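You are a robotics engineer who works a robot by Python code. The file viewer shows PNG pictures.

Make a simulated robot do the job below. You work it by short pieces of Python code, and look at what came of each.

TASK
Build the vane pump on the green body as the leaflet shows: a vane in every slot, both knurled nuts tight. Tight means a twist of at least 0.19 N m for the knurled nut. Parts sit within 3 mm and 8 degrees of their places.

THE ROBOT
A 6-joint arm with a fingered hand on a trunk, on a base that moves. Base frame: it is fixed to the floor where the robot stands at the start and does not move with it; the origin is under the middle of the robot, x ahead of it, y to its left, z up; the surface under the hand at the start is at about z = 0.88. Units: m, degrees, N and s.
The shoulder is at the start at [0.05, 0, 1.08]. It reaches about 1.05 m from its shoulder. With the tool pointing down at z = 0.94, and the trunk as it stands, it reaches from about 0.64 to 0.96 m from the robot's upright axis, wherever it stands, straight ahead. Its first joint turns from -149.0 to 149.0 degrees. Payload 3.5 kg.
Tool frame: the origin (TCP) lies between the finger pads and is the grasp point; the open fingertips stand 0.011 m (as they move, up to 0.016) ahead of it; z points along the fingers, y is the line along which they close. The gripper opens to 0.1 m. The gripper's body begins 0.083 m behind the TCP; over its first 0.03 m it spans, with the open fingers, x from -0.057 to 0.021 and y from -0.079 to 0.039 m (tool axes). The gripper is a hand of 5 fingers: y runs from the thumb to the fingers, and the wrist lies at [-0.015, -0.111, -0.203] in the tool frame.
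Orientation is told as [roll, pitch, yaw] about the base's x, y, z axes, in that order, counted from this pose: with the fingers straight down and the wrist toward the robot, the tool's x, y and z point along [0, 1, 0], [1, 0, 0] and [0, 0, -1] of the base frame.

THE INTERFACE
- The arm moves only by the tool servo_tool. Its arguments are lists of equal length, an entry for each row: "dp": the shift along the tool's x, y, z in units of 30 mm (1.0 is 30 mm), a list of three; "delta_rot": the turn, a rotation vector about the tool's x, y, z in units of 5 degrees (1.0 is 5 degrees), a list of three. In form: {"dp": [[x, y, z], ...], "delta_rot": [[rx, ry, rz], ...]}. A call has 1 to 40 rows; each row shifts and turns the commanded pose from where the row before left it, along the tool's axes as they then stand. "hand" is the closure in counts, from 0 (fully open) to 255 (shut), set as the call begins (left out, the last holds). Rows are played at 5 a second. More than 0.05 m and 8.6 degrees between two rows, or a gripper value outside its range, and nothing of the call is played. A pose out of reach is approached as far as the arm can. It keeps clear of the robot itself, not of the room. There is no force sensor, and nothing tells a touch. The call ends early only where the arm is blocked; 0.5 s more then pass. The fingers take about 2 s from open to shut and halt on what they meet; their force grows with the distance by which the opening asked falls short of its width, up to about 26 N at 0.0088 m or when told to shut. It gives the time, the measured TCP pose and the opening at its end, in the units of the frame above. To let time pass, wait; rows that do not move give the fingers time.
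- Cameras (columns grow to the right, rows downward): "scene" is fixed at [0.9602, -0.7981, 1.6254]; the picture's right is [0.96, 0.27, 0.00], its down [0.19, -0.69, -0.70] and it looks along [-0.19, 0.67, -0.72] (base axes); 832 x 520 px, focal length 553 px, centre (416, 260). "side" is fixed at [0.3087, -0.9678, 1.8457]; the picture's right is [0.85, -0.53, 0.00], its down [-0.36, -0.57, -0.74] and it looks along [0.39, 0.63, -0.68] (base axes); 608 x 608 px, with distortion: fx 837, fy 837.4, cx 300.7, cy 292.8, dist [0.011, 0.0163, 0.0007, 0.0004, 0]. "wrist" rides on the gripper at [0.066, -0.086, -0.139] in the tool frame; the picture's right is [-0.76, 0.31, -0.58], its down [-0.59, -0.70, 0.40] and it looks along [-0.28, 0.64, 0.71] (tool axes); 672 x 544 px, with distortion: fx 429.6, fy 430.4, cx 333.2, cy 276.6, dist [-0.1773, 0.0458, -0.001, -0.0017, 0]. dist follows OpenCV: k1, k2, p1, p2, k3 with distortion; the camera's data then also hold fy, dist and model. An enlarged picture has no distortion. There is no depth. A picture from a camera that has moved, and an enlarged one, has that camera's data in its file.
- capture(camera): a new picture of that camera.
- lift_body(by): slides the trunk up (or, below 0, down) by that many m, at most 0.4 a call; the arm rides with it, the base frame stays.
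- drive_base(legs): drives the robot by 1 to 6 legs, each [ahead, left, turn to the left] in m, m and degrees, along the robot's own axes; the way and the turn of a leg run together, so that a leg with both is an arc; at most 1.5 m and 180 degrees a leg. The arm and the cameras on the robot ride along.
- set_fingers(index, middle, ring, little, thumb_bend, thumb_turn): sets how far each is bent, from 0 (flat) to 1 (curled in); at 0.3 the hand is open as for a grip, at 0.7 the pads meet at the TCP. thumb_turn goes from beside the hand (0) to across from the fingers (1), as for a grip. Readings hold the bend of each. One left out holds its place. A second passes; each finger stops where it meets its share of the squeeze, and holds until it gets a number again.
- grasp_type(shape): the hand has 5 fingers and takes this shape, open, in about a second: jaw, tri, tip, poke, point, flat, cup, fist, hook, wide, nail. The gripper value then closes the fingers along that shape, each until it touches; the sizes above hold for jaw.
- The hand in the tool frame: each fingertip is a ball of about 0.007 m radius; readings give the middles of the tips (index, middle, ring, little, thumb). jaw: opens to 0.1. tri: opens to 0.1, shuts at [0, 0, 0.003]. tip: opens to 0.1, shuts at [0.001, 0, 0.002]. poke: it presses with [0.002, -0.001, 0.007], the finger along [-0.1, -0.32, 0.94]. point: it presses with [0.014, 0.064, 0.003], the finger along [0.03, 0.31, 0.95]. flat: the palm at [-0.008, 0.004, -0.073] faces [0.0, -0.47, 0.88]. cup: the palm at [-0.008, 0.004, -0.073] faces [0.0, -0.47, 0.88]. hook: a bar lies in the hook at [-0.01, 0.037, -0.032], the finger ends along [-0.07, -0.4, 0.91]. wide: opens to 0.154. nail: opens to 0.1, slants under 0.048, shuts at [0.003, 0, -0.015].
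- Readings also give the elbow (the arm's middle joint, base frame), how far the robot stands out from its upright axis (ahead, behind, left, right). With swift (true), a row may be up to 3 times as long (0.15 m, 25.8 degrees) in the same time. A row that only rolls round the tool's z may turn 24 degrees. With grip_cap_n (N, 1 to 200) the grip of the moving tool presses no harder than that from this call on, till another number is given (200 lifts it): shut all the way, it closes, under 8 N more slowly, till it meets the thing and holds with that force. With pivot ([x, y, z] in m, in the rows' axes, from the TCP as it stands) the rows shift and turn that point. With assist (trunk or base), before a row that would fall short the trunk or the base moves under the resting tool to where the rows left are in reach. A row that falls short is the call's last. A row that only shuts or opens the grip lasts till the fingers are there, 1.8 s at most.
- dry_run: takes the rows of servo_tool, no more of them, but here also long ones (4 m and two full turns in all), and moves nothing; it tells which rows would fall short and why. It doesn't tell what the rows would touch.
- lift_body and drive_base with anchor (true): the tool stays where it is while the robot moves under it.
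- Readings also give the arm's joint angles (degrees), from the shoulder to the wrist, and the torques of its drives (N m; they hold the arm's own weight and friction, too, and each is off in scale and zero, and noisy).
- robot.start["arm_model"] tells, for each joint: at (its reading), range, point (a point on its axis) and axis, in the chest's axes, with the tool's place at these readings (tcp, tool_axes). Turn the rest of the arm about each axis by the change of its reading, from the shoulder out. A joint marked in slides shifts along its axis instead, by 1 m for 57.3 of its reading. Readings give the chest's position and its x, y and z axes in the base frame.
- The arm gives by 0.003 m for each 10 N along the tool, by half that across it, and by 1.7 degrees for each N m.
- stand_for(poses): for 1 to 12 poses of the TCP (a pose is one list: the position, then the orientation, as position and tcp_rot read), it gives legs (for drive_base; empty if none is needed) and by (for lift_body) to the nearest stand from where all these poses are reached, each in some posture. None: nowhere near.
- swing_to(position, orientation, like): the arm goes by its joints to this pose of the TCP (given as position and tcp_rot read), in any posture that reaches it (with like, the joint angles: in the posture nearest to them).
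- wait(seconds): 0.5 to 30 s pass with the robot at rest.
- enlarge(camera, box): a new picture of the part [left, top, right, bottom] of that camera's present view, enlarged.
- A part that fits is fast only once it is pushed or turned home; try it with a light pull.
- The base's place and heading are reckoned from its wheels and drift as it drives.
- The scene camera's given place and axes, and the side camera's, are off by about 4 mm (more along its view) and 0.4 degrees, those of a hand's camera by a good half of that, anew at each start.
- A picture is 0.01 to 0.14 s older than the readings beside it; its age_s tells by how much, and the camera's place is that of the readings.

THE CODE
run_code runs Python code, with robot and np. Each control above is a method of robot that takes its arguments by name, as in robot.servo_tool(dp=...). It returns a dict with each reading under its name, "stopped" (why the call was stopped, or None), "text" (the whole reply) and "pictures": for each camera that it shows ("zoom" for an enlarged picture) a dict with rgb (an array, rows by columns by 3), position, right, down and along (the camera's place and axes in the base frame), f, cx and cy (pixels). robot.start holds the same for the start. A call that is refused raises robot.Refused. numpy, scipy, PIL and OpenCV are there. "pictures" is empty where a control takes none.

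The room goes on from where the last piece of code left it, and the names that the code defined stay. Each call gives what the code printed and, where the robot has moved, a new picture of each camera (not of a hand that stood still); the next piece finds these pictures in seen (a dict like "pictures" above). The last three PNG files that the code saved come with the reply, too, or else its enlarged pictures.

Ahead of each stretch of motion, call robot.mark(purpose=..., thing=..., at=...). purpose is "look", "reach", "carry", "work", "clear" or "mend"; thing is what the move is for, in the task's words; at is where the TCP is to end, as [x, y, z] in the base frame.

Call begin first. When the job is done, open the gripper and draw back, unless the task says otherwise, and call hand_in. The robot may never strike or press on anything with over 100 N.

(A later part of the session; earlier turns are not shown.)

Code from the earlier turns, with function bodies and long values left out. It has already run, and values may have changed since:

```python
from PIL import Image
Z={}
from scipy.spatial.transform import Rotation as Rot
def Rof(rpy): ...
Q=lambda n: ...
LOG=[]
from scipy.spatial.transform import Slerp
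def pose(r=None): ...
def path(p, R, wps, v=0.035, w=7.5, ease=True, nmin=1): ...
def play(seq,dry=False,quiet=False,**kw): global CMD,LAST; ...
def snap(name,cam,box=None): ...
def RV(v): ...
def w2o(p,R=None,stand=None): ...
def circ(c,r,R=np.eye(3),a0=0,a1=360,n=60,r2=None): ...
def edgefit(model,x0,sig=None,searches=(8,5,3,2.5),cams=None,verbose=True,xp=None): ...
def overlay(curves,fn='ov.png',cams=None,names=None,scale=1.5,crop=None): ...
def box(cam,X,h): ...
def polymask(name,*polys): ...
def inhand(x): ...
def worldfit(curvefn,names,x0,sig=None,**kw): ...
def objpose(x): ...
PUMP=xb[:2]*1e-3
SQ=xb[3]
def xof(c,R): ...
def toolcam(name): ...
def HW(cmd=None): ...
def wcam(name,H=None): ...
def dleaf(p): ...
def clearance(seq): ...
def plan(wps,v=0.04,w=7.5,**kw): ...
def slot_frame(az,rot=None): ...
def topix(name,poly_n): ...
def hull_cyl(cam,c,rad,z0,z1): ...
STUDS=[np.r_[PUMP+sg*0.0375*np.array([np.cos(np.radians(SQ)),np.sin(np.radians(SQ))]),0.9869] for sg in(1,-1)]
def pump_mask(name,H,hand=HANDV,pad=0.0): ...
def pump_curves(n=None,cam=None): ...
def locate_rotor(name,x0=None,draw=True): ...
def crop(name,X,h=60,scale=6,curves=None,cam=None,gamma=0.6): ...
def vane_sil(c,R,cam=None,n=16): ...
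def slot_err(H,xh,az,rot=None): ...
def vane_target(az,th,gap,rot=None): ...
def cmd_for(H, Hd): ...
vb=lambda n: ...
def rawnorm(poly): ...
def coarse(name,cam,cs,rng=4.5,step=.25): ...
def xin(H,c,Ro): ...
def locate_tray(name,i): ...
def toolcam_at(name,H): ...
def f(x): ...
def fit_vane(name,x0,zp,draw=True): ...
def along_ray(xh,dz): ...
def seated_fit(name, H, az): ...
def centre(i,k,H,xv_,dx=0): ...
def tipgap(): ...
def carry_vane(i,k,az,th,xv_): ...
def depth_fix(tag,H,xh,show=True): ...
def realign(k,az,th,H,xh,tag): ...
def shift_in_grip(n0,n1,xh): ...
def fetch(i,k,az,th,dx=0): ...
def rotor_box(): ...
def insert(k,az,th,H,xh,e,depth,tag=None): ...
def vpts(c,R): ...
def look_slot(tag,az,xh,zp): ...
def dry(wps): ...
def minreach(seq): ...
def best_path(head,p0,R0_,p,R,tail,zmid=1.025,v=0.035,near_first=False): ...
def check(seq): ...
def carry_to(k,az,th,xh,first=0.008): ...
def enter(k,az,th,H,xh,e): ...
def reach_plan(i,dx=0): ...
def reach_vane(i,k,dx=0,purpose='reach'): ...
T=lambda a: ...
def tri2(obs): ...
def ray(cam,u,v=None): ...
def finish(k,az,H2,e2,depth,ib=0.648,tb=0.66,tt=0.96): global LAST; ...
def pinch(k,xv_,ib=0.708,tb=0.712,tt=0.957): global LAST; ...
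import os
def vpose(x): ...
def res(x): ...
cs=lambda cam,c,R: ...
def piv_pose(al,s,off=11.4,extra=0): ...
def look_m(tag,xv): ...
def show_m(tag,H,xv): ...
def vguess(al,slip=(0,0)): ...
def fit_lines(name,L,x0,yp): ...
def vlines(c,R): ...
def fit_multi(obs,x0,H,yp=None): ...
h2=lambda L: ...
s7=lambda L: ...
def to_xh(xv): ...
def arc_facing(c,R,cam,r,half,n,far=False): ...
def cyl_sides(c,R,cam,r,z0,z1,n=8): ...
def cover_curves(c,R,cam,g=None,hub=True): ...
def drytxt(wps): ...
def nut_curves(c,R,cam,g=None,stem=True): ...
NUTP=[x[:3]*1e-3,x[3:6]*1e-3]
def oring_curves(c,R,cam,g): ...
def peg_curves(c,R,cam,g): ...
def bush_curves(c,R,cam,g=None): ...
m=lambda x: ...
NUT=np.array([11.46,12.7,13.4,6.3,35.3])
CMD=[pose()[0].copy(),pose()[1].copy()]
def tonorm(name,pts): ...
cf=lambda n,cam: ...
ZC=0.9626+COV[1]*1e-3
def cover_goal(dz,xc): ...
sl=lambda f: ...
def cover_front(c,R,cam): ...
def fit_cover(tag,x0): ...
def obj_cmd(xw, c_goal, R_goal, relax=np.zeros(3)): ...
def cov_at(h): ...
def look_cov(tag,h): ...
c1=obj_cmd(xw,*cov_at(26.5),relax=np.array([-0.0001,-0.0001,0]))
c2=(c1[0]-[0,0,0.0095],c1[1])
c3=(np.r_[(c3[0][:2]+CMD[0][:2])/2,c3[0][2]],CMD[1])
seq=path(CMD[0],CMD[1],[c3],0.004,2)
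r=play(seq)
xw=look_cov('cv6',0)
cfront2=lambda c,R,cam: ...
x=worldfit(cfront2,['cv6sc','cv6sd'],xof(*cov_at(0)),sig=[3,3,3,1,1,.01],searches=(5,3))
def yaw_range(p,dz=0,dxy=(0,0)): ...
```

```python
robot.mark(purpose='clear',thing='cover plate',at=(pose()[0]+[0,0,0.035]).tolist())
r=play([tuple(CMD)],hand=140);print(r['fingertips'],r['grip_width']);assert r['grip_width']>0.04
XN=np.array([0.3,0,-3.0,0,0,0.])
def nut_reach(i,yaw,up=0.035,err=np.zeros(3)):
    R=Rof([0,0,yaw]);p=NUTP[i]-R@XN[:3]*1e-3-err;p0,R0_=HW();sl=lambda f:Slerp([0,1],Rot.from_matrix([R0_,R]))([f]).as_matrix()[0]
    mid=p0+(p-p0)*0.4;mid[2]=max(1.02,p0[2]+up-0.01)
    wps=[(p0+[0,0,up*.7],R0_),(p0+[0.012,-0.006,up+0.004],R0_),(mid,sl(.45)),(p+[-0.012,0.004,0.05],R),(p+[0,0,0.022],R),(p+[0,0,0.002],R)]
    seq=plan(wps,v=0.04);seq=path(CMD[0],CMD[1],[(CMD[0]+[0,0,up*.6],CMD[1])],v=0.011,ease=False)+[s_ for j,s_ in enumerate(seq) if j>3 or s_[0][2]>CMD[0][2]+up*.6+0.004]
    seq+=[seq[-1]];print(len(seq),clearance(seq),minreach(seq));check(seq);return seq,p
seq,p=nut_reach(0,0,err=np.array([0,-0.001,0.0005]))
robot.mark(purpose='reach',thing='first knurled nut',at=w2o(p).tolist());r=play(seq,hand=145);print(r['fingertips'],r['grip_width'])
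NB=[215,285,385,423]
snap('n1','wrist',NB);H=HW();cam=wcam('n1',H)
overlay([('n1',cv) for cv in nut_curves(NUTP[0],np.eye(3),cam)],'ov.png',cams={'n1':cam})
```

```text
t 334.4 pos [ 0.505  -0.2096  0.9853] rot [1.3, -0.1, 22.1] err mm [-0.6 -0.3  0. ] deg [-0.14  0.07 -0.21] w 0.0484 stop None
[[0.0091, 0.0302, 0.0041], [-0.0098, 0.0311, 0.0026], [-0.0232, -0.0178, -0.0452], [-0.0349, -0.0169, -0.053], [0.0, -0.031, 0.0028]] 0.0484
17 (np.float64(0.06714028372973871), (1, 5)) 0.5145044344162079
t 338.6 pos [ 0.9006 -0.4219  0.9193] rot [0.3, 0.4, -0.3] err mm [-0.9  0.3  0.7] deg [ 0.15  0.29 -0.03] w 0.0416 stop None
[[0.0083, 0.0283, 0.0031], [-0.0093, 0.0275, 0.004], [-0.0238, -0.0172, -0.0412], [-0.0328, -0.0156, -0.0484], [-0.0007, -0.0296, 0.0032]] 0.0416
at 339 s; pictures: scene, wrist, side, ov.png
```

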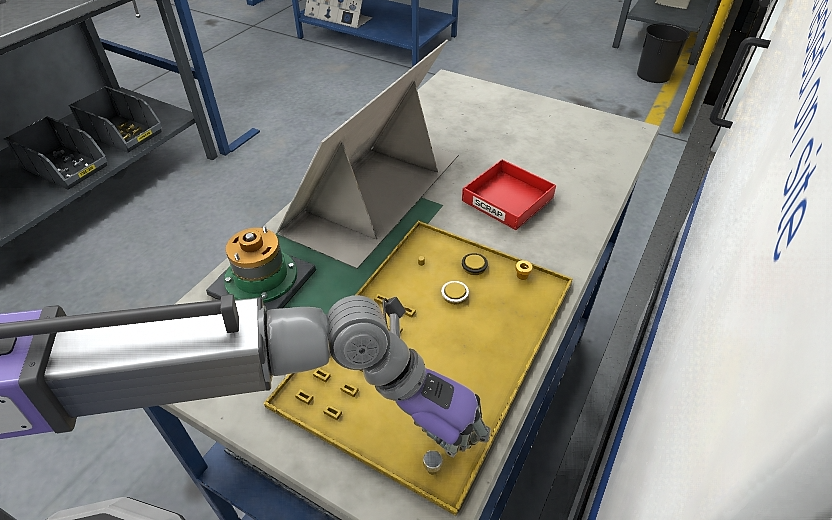

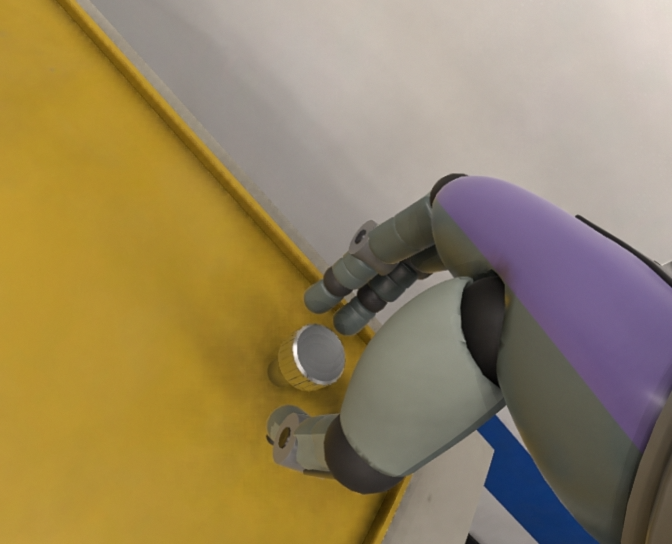

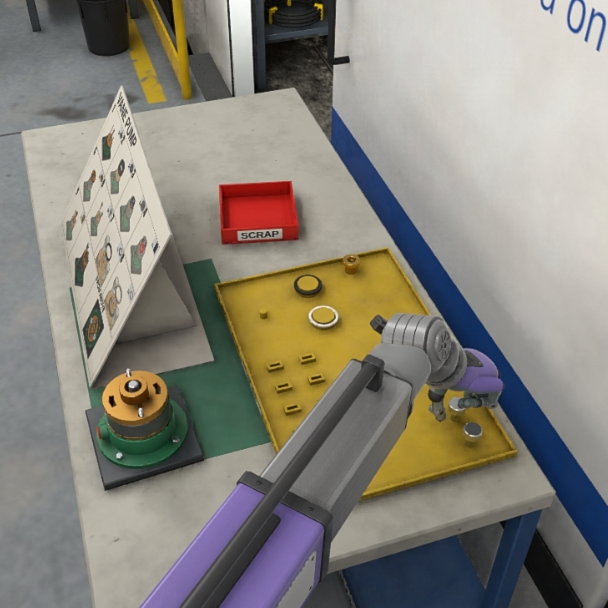

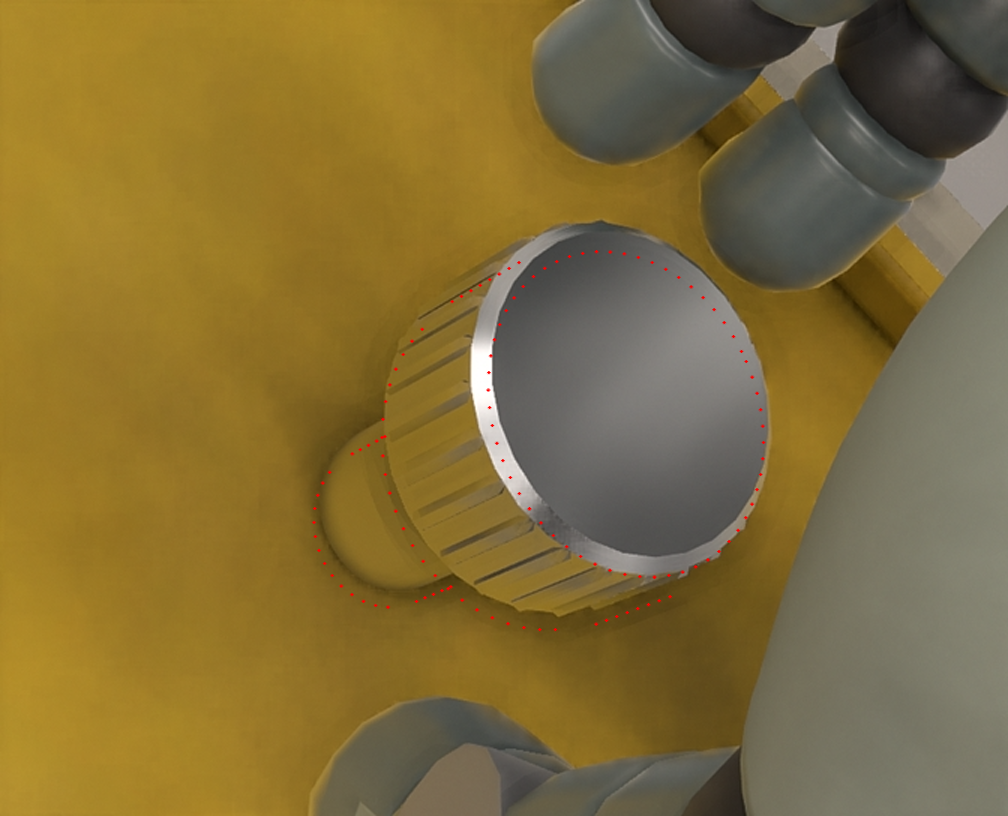

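```python
def nut_sil(c,R,cam,g=None):
    Rt,Rh,Hh,Rs,Ht=NUT if g is None else g;up=R[:,2]*1e-3
    return [arc_facing(c,R,cam,Rt,100,50),arc_facing(c-up*1.1,R,cam,Rt+1.05,70,30),arc_facing(c-up*1.0,R,cam,Rt+1.0,95,50,True),arc_facing(c-up*(Hh-.5),R,cam,Rh-.2,75,30),arc_facing(c-up*(Ht-.4),R,cam,Rs,85,30)]
q=toolcam('n1');xn0=xin(H,NUTP[0],np.eye(3));xn0[5]=0;print(xn0)
m=lambda x:[('n1',cv) for cv in nut_sil(*inhand(np.r_[x[:3],xn0[3:5],0]),q,np.r_[NUT[0],x[3:]])]
x=edgefit(m,np.r_[xn0[:3]+[0.5,1.2,0],NUT[1:]],sig=[3,3,.7,.3,1,.4,.3],cams={'n1':q},searches=(14,8,5,3));overlay(m(x),'ov.png',cams={'n1':q},scale=1)
xn=np.r_[x[:3],xn0[3:5],0];NUTW=np.r_[NUT[0],x[3:]]
snap('pc_sc','scene',box('scene',np.r_[PUMP,0.98],70));snap('pc_sd','side',box('side',np.r_[PUMP,0.98],51))
names=['pc_sc','pc_sd'];cams={n:Q(n) for n in names}
nohole=lambda c,R,cam:[cv for j,cv in enumerate(cover_curves(c,R,cam)) if j not in(3,4)]
m=lambda x:[(n,cv) for n in names for cv in nohole(*objpose(x),cams[n])]
COVP=edgefit(m,xof(*cov_at(0)),sig=[2,2,2,1,1,.01],cams=cams,searches=(5,3));print('cover height over ring',COVP[2]-ZC*1e3,STUDS)
st=lambda n:[circ(np.r_[s_[:2],0.987],0.0022,n=14) for s_ in STUDS]+[circ(np.r_[PUMP,0.998],0.0056,n=24)]
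Image.fromarray(np.hstack([crop(n,np.r_[PUMP,0.98],190,2,[cv for nn,cv in m(COVP) if nn==n]+st(n)) for n in names])).save('c.png')
```

```text
[-0.7  0.  -1.5 -0.  -0.   0. ]
fit [-0.01  0.96 -2.41 12.71 13.44  6.11 34.97] n 188 of 190 medabs 0.32 sd [0.06 0.08 0.14 0.08 0.17 0.06 0.15]
fit [ 505.52 -220.32  975.02    0.16    0.17   79.08] n 555 of 580 medabs 0.45 sd [0.02 0.05 0.05 0.05 0.06 0.01]
cover height over ring 0.14925210919579968 [array([ 0.5131, -0.1838,  0.9869]), array([ 0.4989, -0.2575,  0.9869])]
pc_sc crop origin 223 70 scale 2
pc_sd crop origin 112 116 scale 2
at 339 s; pictures: ov.png, c.png
```

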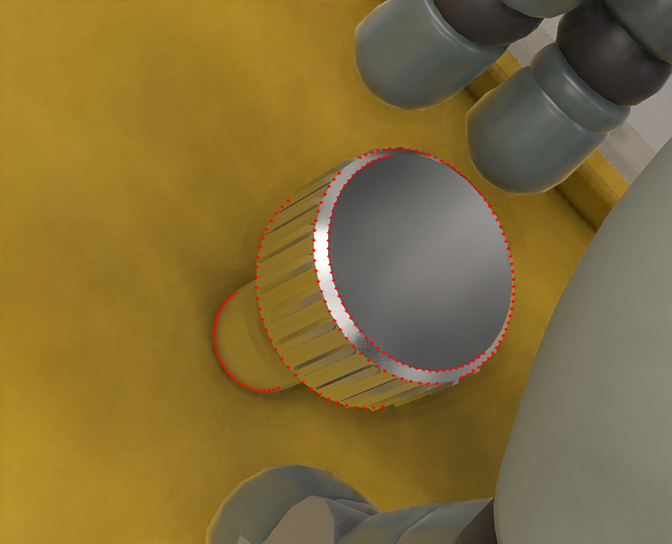

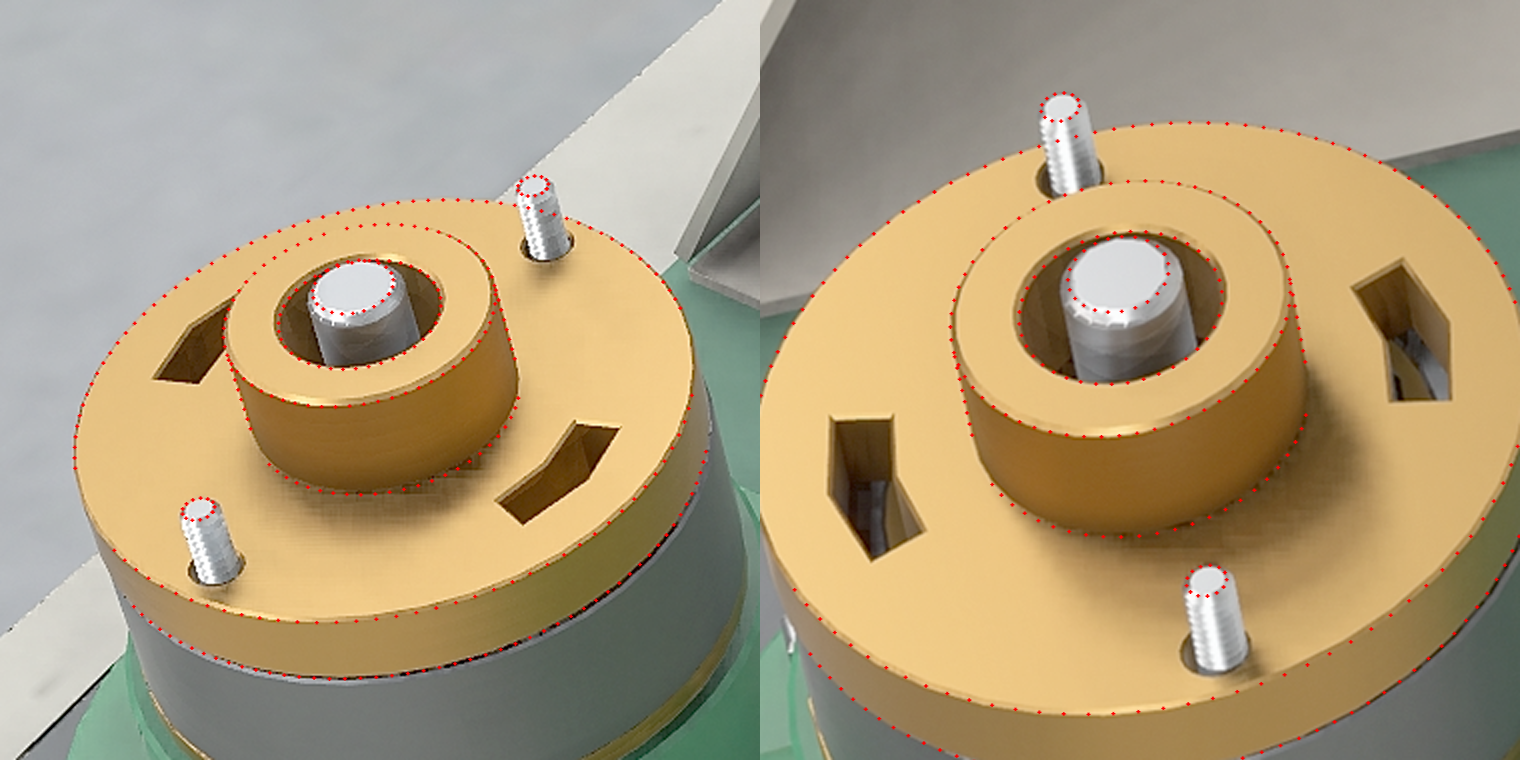

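```python
r=play([tuple(CMD)]*2,hand=255);print(r['fingertips'],r['grip_width'])
MN=None
def fit_nut(name,x0,zsig=0.5,draw=True,searches=(12,8,5,3)):
    q=toolcam(name)
    if MN is not None: polymask(name,*[topix(name,m_) for m_ in MN])
    m=lambda x:[(name,cv) for cv in nut_sil(*inhand(np.r_[x,0]),q,NUTW)]
    x=edgefit(m,x0[:5],sig=[3,3,zsig,4,4],cams={name:q},searches=searches)
    if draw: overlay(m(x),'ov.png',cams={name:q},scale=1)
    return np.r_[x,0]
snap('n2','wrist',NB);xn=fit_nut('n2',xn)
```

```text
t 340.5 pos [ 0.9002 -0.422   0.919 ] rot [0.2, 0.4, -0.3] err mm [-1.3  0.2  0.4] deg [ 0.05  0.29 -0.02] w 0.0151 stop None
[[0.0081, 0.016, 0.0038], [-0.0076, 0.0135, 0.0035], [-0.0235, -0.0186, -0.0475], [-0.0312, -0.018, -0.0583], [0.0, -0.0151, 0.0022]] 0.0151
fit [ 1.65  0.15 -2.75 -1.45 -3.85] n 165 of 190 medabs 0.48 sd [0.06 0.08 0.15 0.08 0.09]
at 341 s; pictures: scene, wrist, side, ov.png
```

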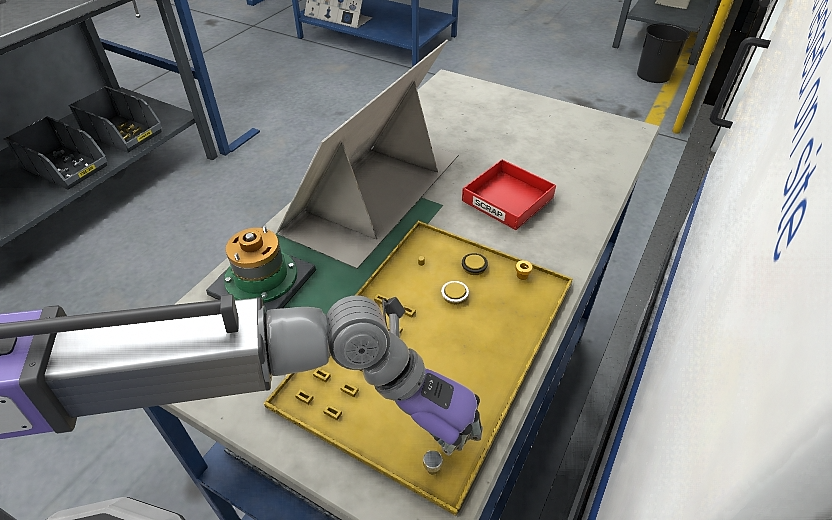

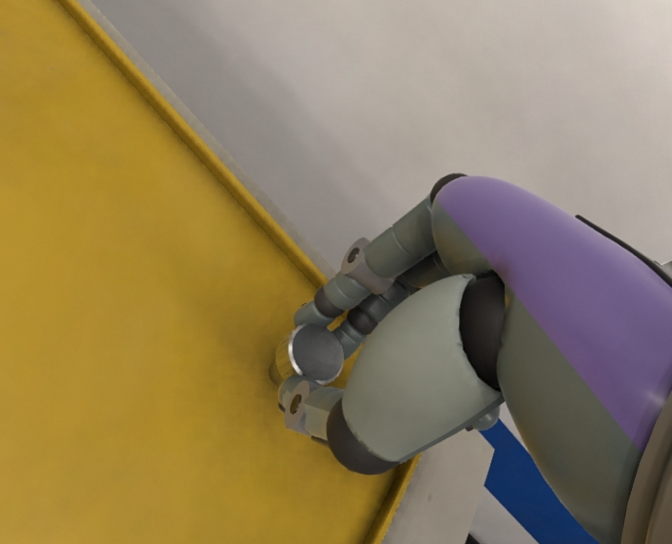

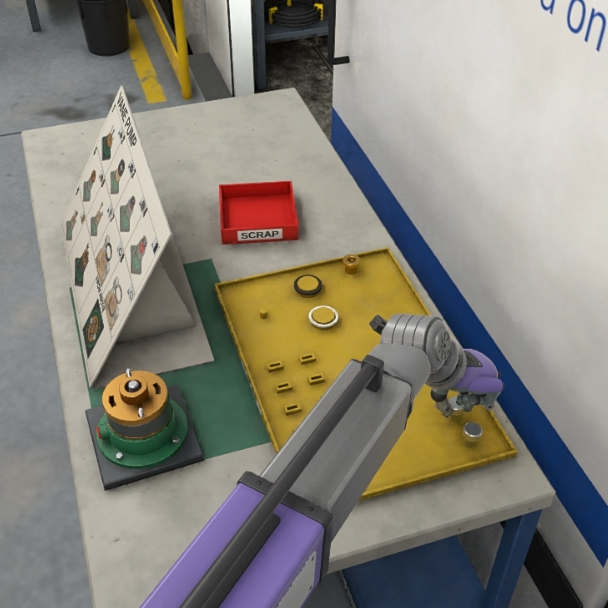

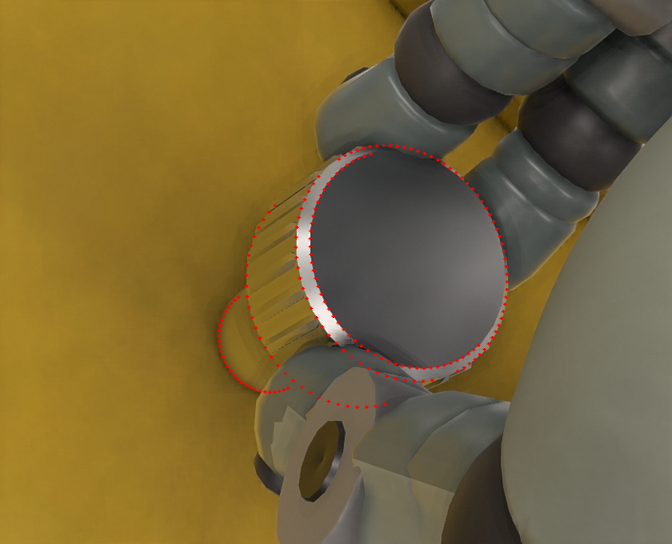

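```python
MN=[tonorm('n2',p_) for p_ in([(250,400),(275,360),(320,338),(370,345),(420,378),(500,395),(505,340),(560,240),(672,100),(672,544),(250,544)],)]
NH=0.0352
def nut_goal(j,h,yaw,xn):
    # hand pose with the nut upright on stud j's axis, its foot h over the stud's top
    ch,Rh=inhand(xn);R0=Rof([0,0,yaw]);n=R0@Rh[:,2];ax=np.cross(n,[0,0,1]);R=Rot.from_rotvec(ax/max(np.linalg.norm(ax),1e-9)*np.arcsin(np.linalg.norm(ax))).as_matrix()@R0
    return STUDS[j]+[0,0,h+NH]-R@ch,R
def nut_carry(j,yaw,xn,err,mids):
    p,R=nut_goal(j,0.004,yaw,xn);p=p-err;p0,R0_=HW();sl=lambda f:Slerp([0,1],Rot.from_matrix([R0_,R]))([f]).as_matrix()[0]
    wps=[(p0+[0,0,0.03],R0_),(p0+[-0.03,0.01,0.08],sl(.1))]+[(np.array(m_),sl(f)) for m_,f in mids]+[(p+[0.002,-0.001,0.014],R),(p,R)]
    seq=path(CMD[0],CMD[1],[(CMD[0]+[0,0,0.008],CMD[1])],v=0.005,ease=False)+[s_ for s_ in plan(wps,v=0.035) if s_[0][2]>CMD[0][2]+0.012];seq+=[seq[-1]]
    print(len(seq),clearance(seq),minreach(seq));assert clearance(seq)[0]>0.015;check(seq);return seq,p
seq,p=nut_carry(0,22,xn,np.array([0,-0.001,0.0008]),[([0.70,-0.30,1.05],.6),([0.56,-0.212,1.048],.95)])
robot.mark(purpose='carry',thing='first knurled nut',at=w2o(p).tolist());r=play(seq);print(r['fingertips'],r['grip_width'])
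def look_nut(tag,j,xn):
    snap(tag,'wrist',NB);snap(tag+'b','wrist',[130,260,430,503]);X=STUDS[j]+[0,0,0.01]
    snap(tag+'sc','scene',box('scene',X,70));snap(tag+'sd','side',box('side',X,51))
    return fit_nut(tag,xn)
xn=look_nut('n3',0,xn);H=HW();c_,R_=inhand(xn);cw,Rw=H[0]+H[1]@c_,H[1]@R_
Image.fromarray(np.hstack([crop(n,STUDS[0]+[0,0,0.018],110,4,nut_curves(cw,Rw,Q(n))) for n in('n3sc','n3sd')])).save('c.png')
Image.fromarray(Z['n3b']['rgb']).save('d.png')
```

```text
21 (np.float64(0.03180540670717255), (19, 5)) 0.5502253655020326
t 346.0 pos [ 0.5146 -0.1724  1.0221] rot [4.3, 1.2, 21.6] err mm [1.4 1.7 0.3] deg [ 0.36 -0.18 -0.18] w 0.0045 stop None
[[0.0049, 0.0179, 0.0046], [-0.0089, 0.0001, 0.0028], [-0.0226, -0.0197, -0.0549], [-0.0322, -0.0166, -0.0626], [0.0036, -0.0123, 0.0033]] 0.0045
fit [ 1.59 -0.28 -3.3  -1.87 -4.61] n 39 of 190 medabs 1.45 sd [0.15 0.18 0.29 0.18 0.2 ]
n3sc crop origin 302 128 scale 4
n3sd crop origin 189 168 scale 4
at 346 s; pictures: scene, wrist, side, ov.png, c.png, d.png
```

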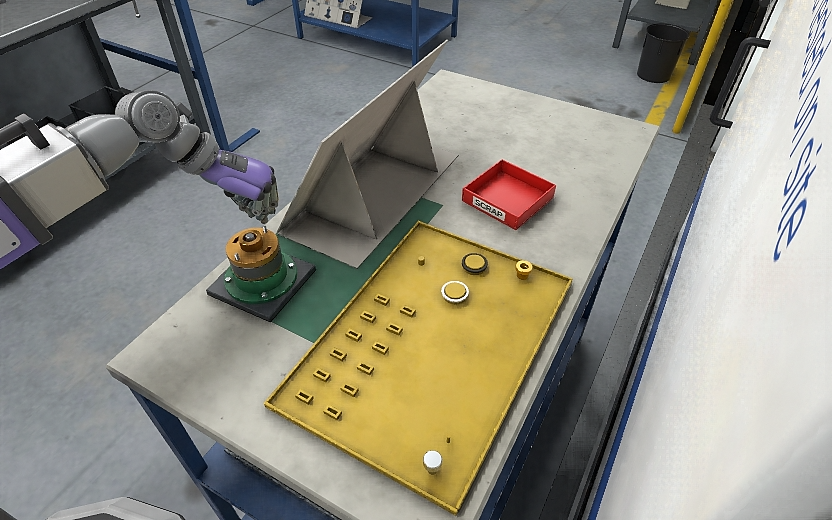

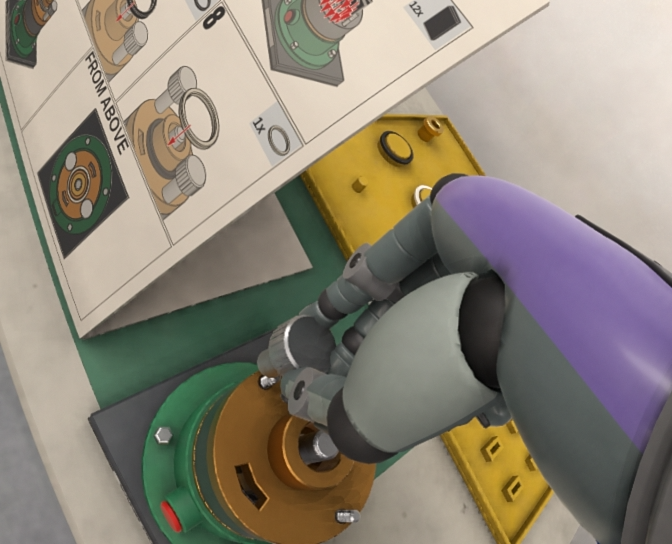

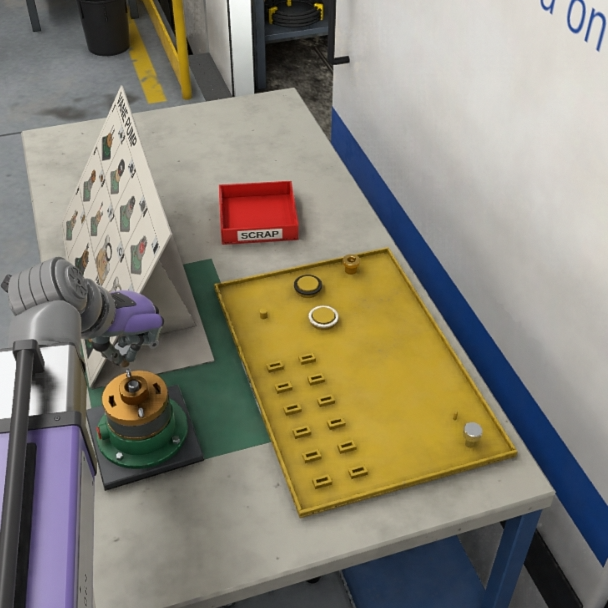

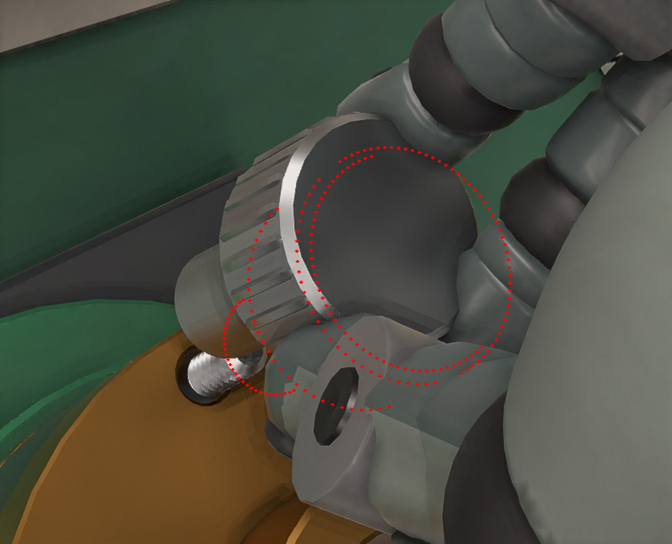

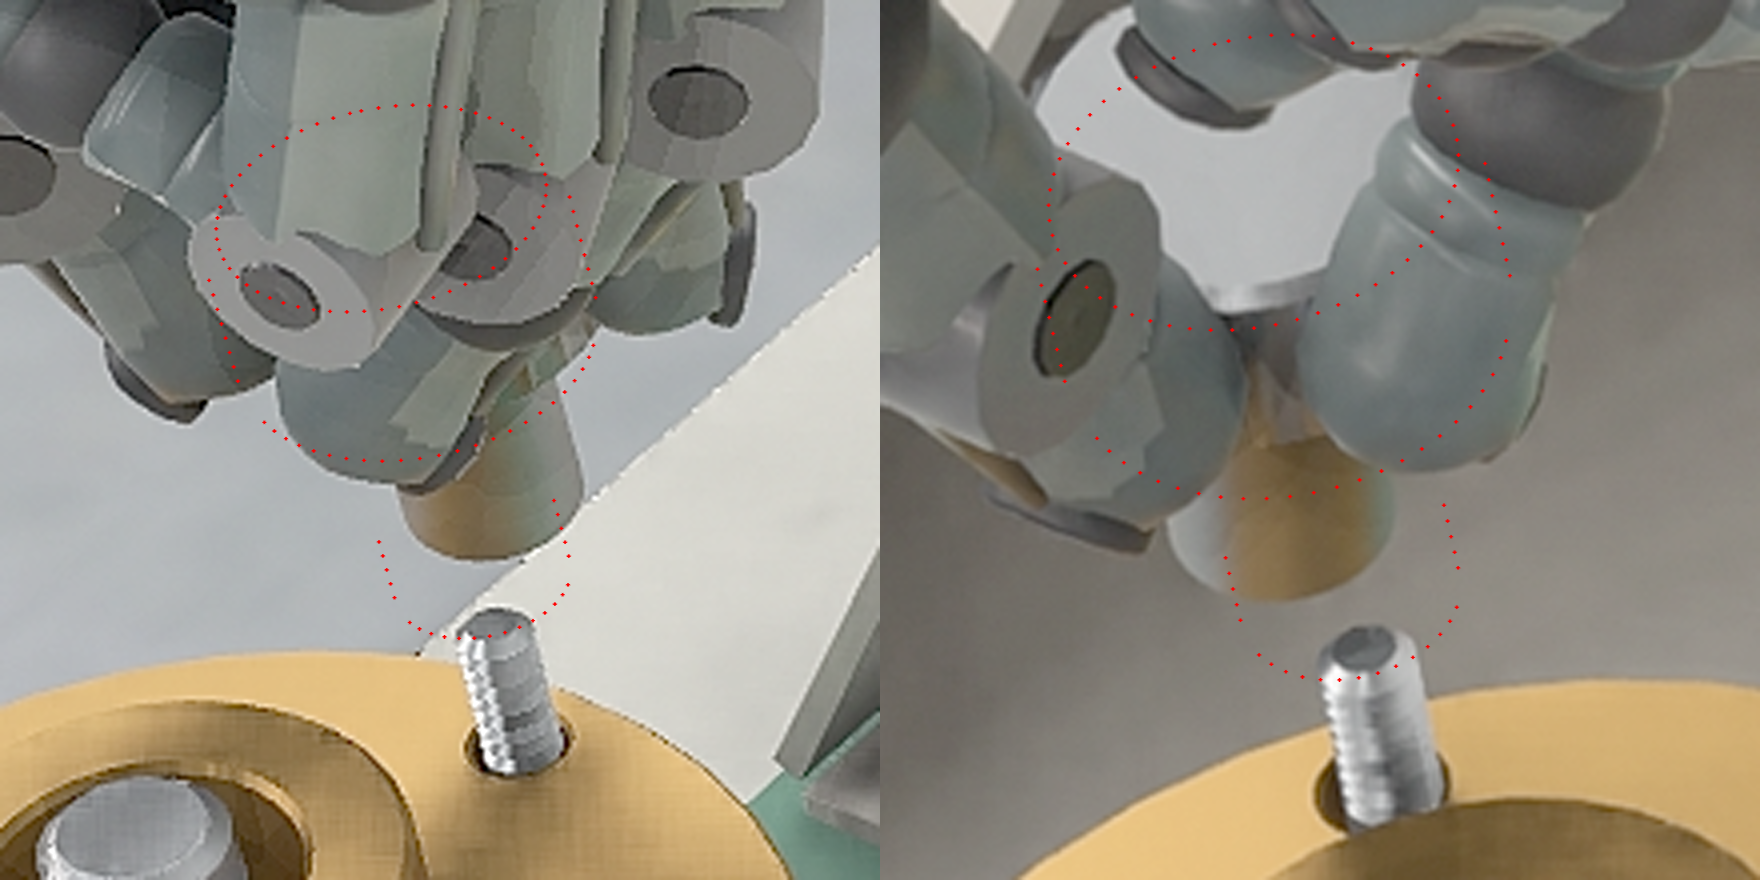

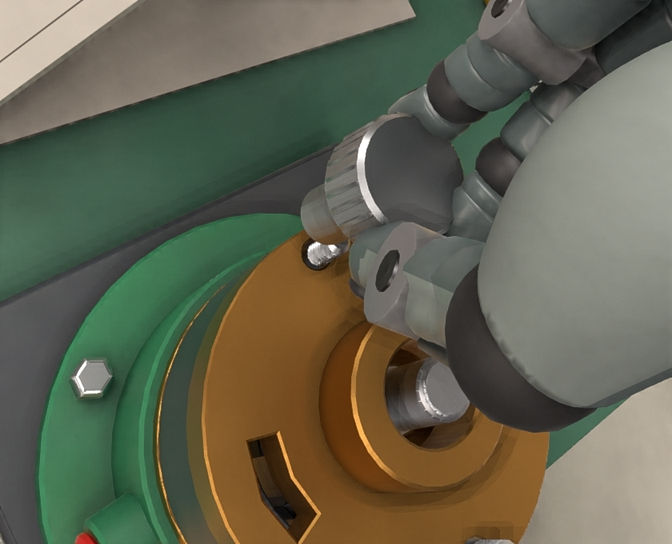

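```python
MN=[tonorm('n3',p_) for p_ in([(258,400),(265,350),(320,312),(380,308),(445,325),(450,250),(480,215),(560,200),(672,100),(672,544),(250,544)],[(370,110),(400,135),(440,165),(490,160),(672,100),(672,0),(420,0)])]
snap('n4','wrist',NB)
xn=fit_nut('n4',np.array([5,1.5,-4.0,-3,3,0]),zsig=2,searches=(20,14,8,5,3))
c_,R_=inhand(xn);cw,Rw=H[0]+H[1]@c_,H[1]@R_
def stem_curves(c,R,cam,r=6.25):
    up=R[:,2]*1e-3;return [arc_facing(c-up*(NH*1e3-.4),R,cam,r-.1,85,30)]+cyl_sides(c,R,cam,r,-NH*1e3,-NH*1e3+8,8)
Image.fromarray(np.hstack([crop(n,STUDS[0]+[0,0,0.018],110,4,nut_curves(cw,Rw,Q(n))) for n in('n3sc','n3sd')])).save('c.png')
print(shift_in_grip.__name__,np.abs(Z['n4']['rgb'].astype(int)-Z['n3']['rgb']).mean())
```

```text
fit [ 5.38  1.33 -3.33  0.    2.04] n 118 of 190 medabs 0.32 sd [0.07 0.14 0.22 0.09 0.09]
n3sc crop origin 302 128 scale 4
n3sd crop origin 189 168 scale 4
shift_in_grip 12.932020855217086
at 346 s; pictures: ov.png, c.png
```

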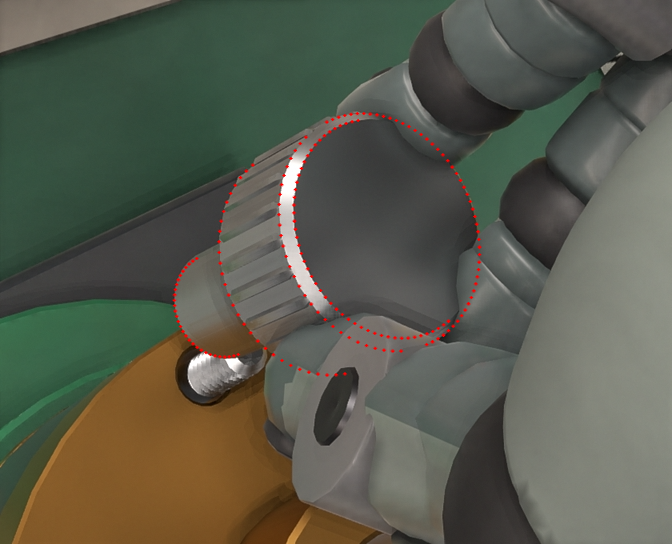

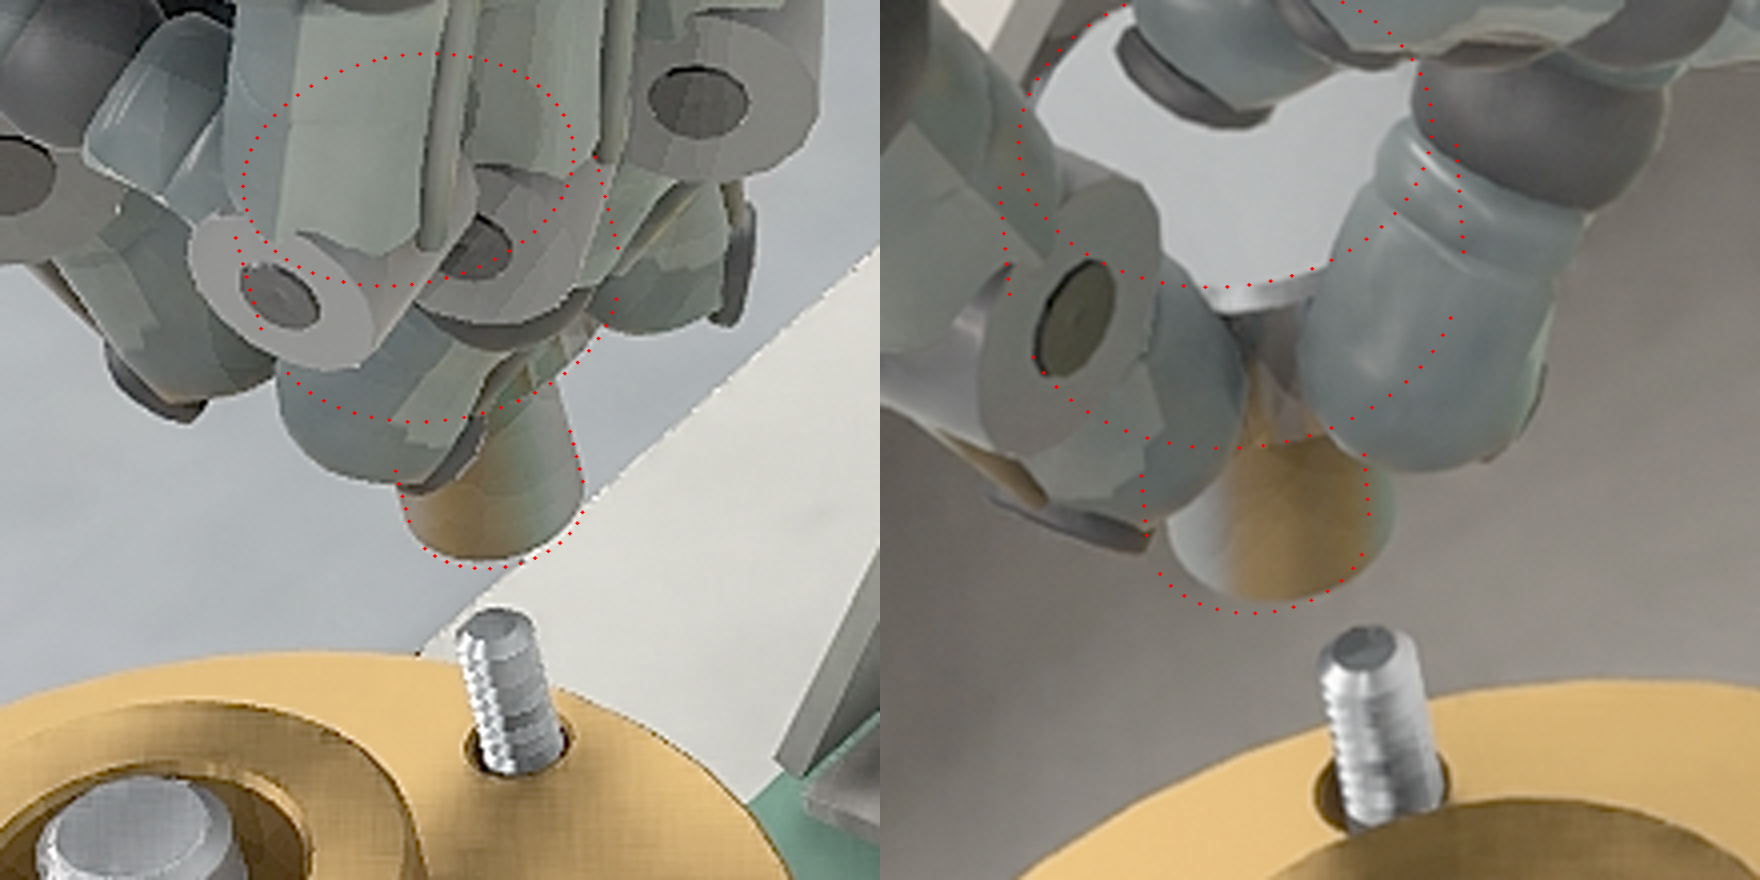

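```python
def foot_fit(tag,j,xn,H,dx=np.zeros(3),searches=(8,5,3),names=None):
    c_,R_=inhand(xn);cw,Rw=H[0]+H[1]@c_,H[1]@R_;names=names or [tag+'sc',tag+'sd'];cams={n:Q(n) for n in names}
    m=lambda x:[(n,cv) for n in names for cv in stem_curves(cw+x*1e-3,Rw,cams[n])]
    x=edgefit(m,dx,sig=[2,2,1.5],cams=cams,searches=searches,xp=np.zeros(3));cw=cw+x*1e-3
    f=cw-Rw[:,2]*NH;print('foot vs stud top',np.round((f-STUDS[j])*1e3,2),'lean',np.round(np.degrees(Rw[:2,2]),2))
    Image.fromarray(np.hstack([crop(n,STUDS[j]+[0,0,0.012],100,4,nut_curves(cw,Rw,cams[n])) for n in names])).save('c.png')
    return (H[0]+x*1e-3,H[1]),(f-STUDS[j])*1e3
H,ef=foot_fit('n3',0,xn,HW(),np.array([1,0,0.5]))
```

```text
fit [ 0.91 -1.53  1.67] n 79 of 92 medabs 0.59 sd [0.06 0.13 0.13]
foot vs stud top [-1.55  6.35  5.87] lean [ 3.55 -4.91]
n3sc crop origin 316 154 scale 4
n3sd crop origin 202 196 scale 4
at 346 s; pictures: c.png
```

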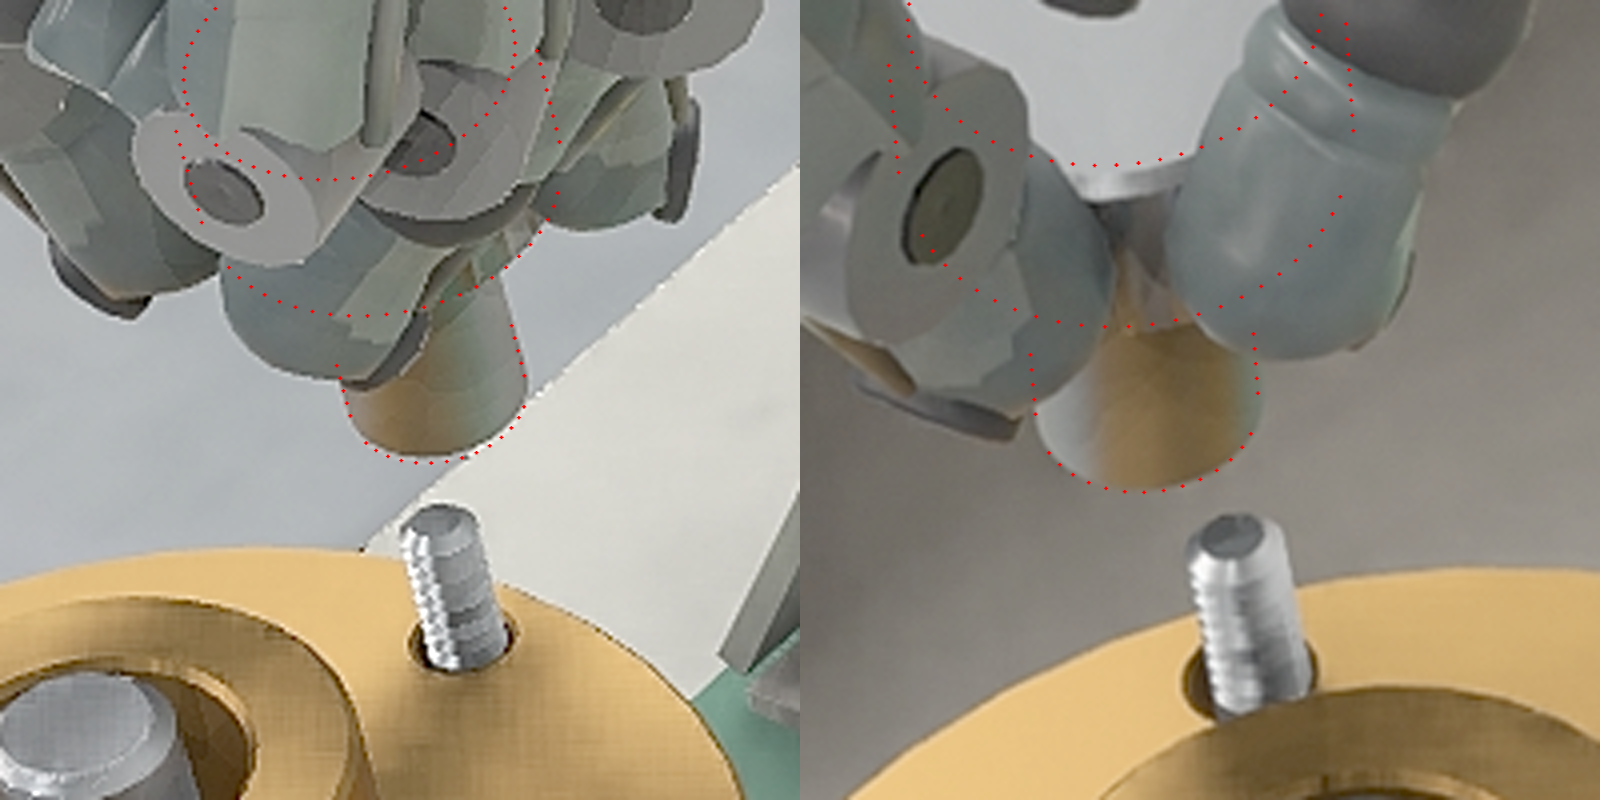

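```python
stem_curves.__defaults__=(6.12,)
H,ef=foot_fit('n3',0,xn,HW(),np.array([1,-1.5,1.6]))
Hd=nut_goal(0,0.0025,22,xn);c1=cmd_for(H,Hd);seq=path(CMD[0],CMD[1],[c1],0.004,2.5,ease=False)+[c1];check(seq);r=play(seq);print(r['fingertips'],r['grip_width'])
d0=(H[0]-HW((LOG[-2][0],LOG[-2][1]))[0])*1e3
xn=look_nut('n5',0,xn);H,ef=foot_fit('n5',0,xn,HW(),d0)
```

```text
fit [ 0.79 -1.47  1.51] n 80 of 92 medabs 0.59 sd [0.06 0.14 0.13]
foot vs stud top [-1.67  6.41  5.7 ] lean [ 3.55 -4.91]
n3sc crop origin 316 154 scale 4
n3sd crop origin 202 196 scale 4
t 347.3 pos [ 0.5129 -0.1767  1.0186] rot [-1.9, 0.2, 21.7] err mm [ 0.   1.1 -0.8] deg [-0.1   0.14 -0.02] w 0.0027 stop None
[[0.0106, 0.0164, 0.0046], [-0.0099, -0.0064, -0.0022], [-0.0226, -0.0197, -0.0549], [-0.0322, -0.0166, -0.0626], [-0.0012, -0.0113, 0.0039]] 0.0027
fit [ 4.05  2.94 -3.35  6.24  6.64] n 38 of 190 medabs 0.42 sd [0.16 0.3  0.48 0.25 0.16]
fit [ 0.17 -1.15 -0.28] n 87 of 92 medabs 0.74 sd [0.06 0.12 0.14]
foot vs stud top [-3.23  0.88  1.1 ] lean [ 7.48 -1.94]
n5sc crop origin 316 154 scale 4
n5sd crop origin 202 196 scale 4
at 347 s; pictures: scene, wrist, side, ov.png, c.png
```

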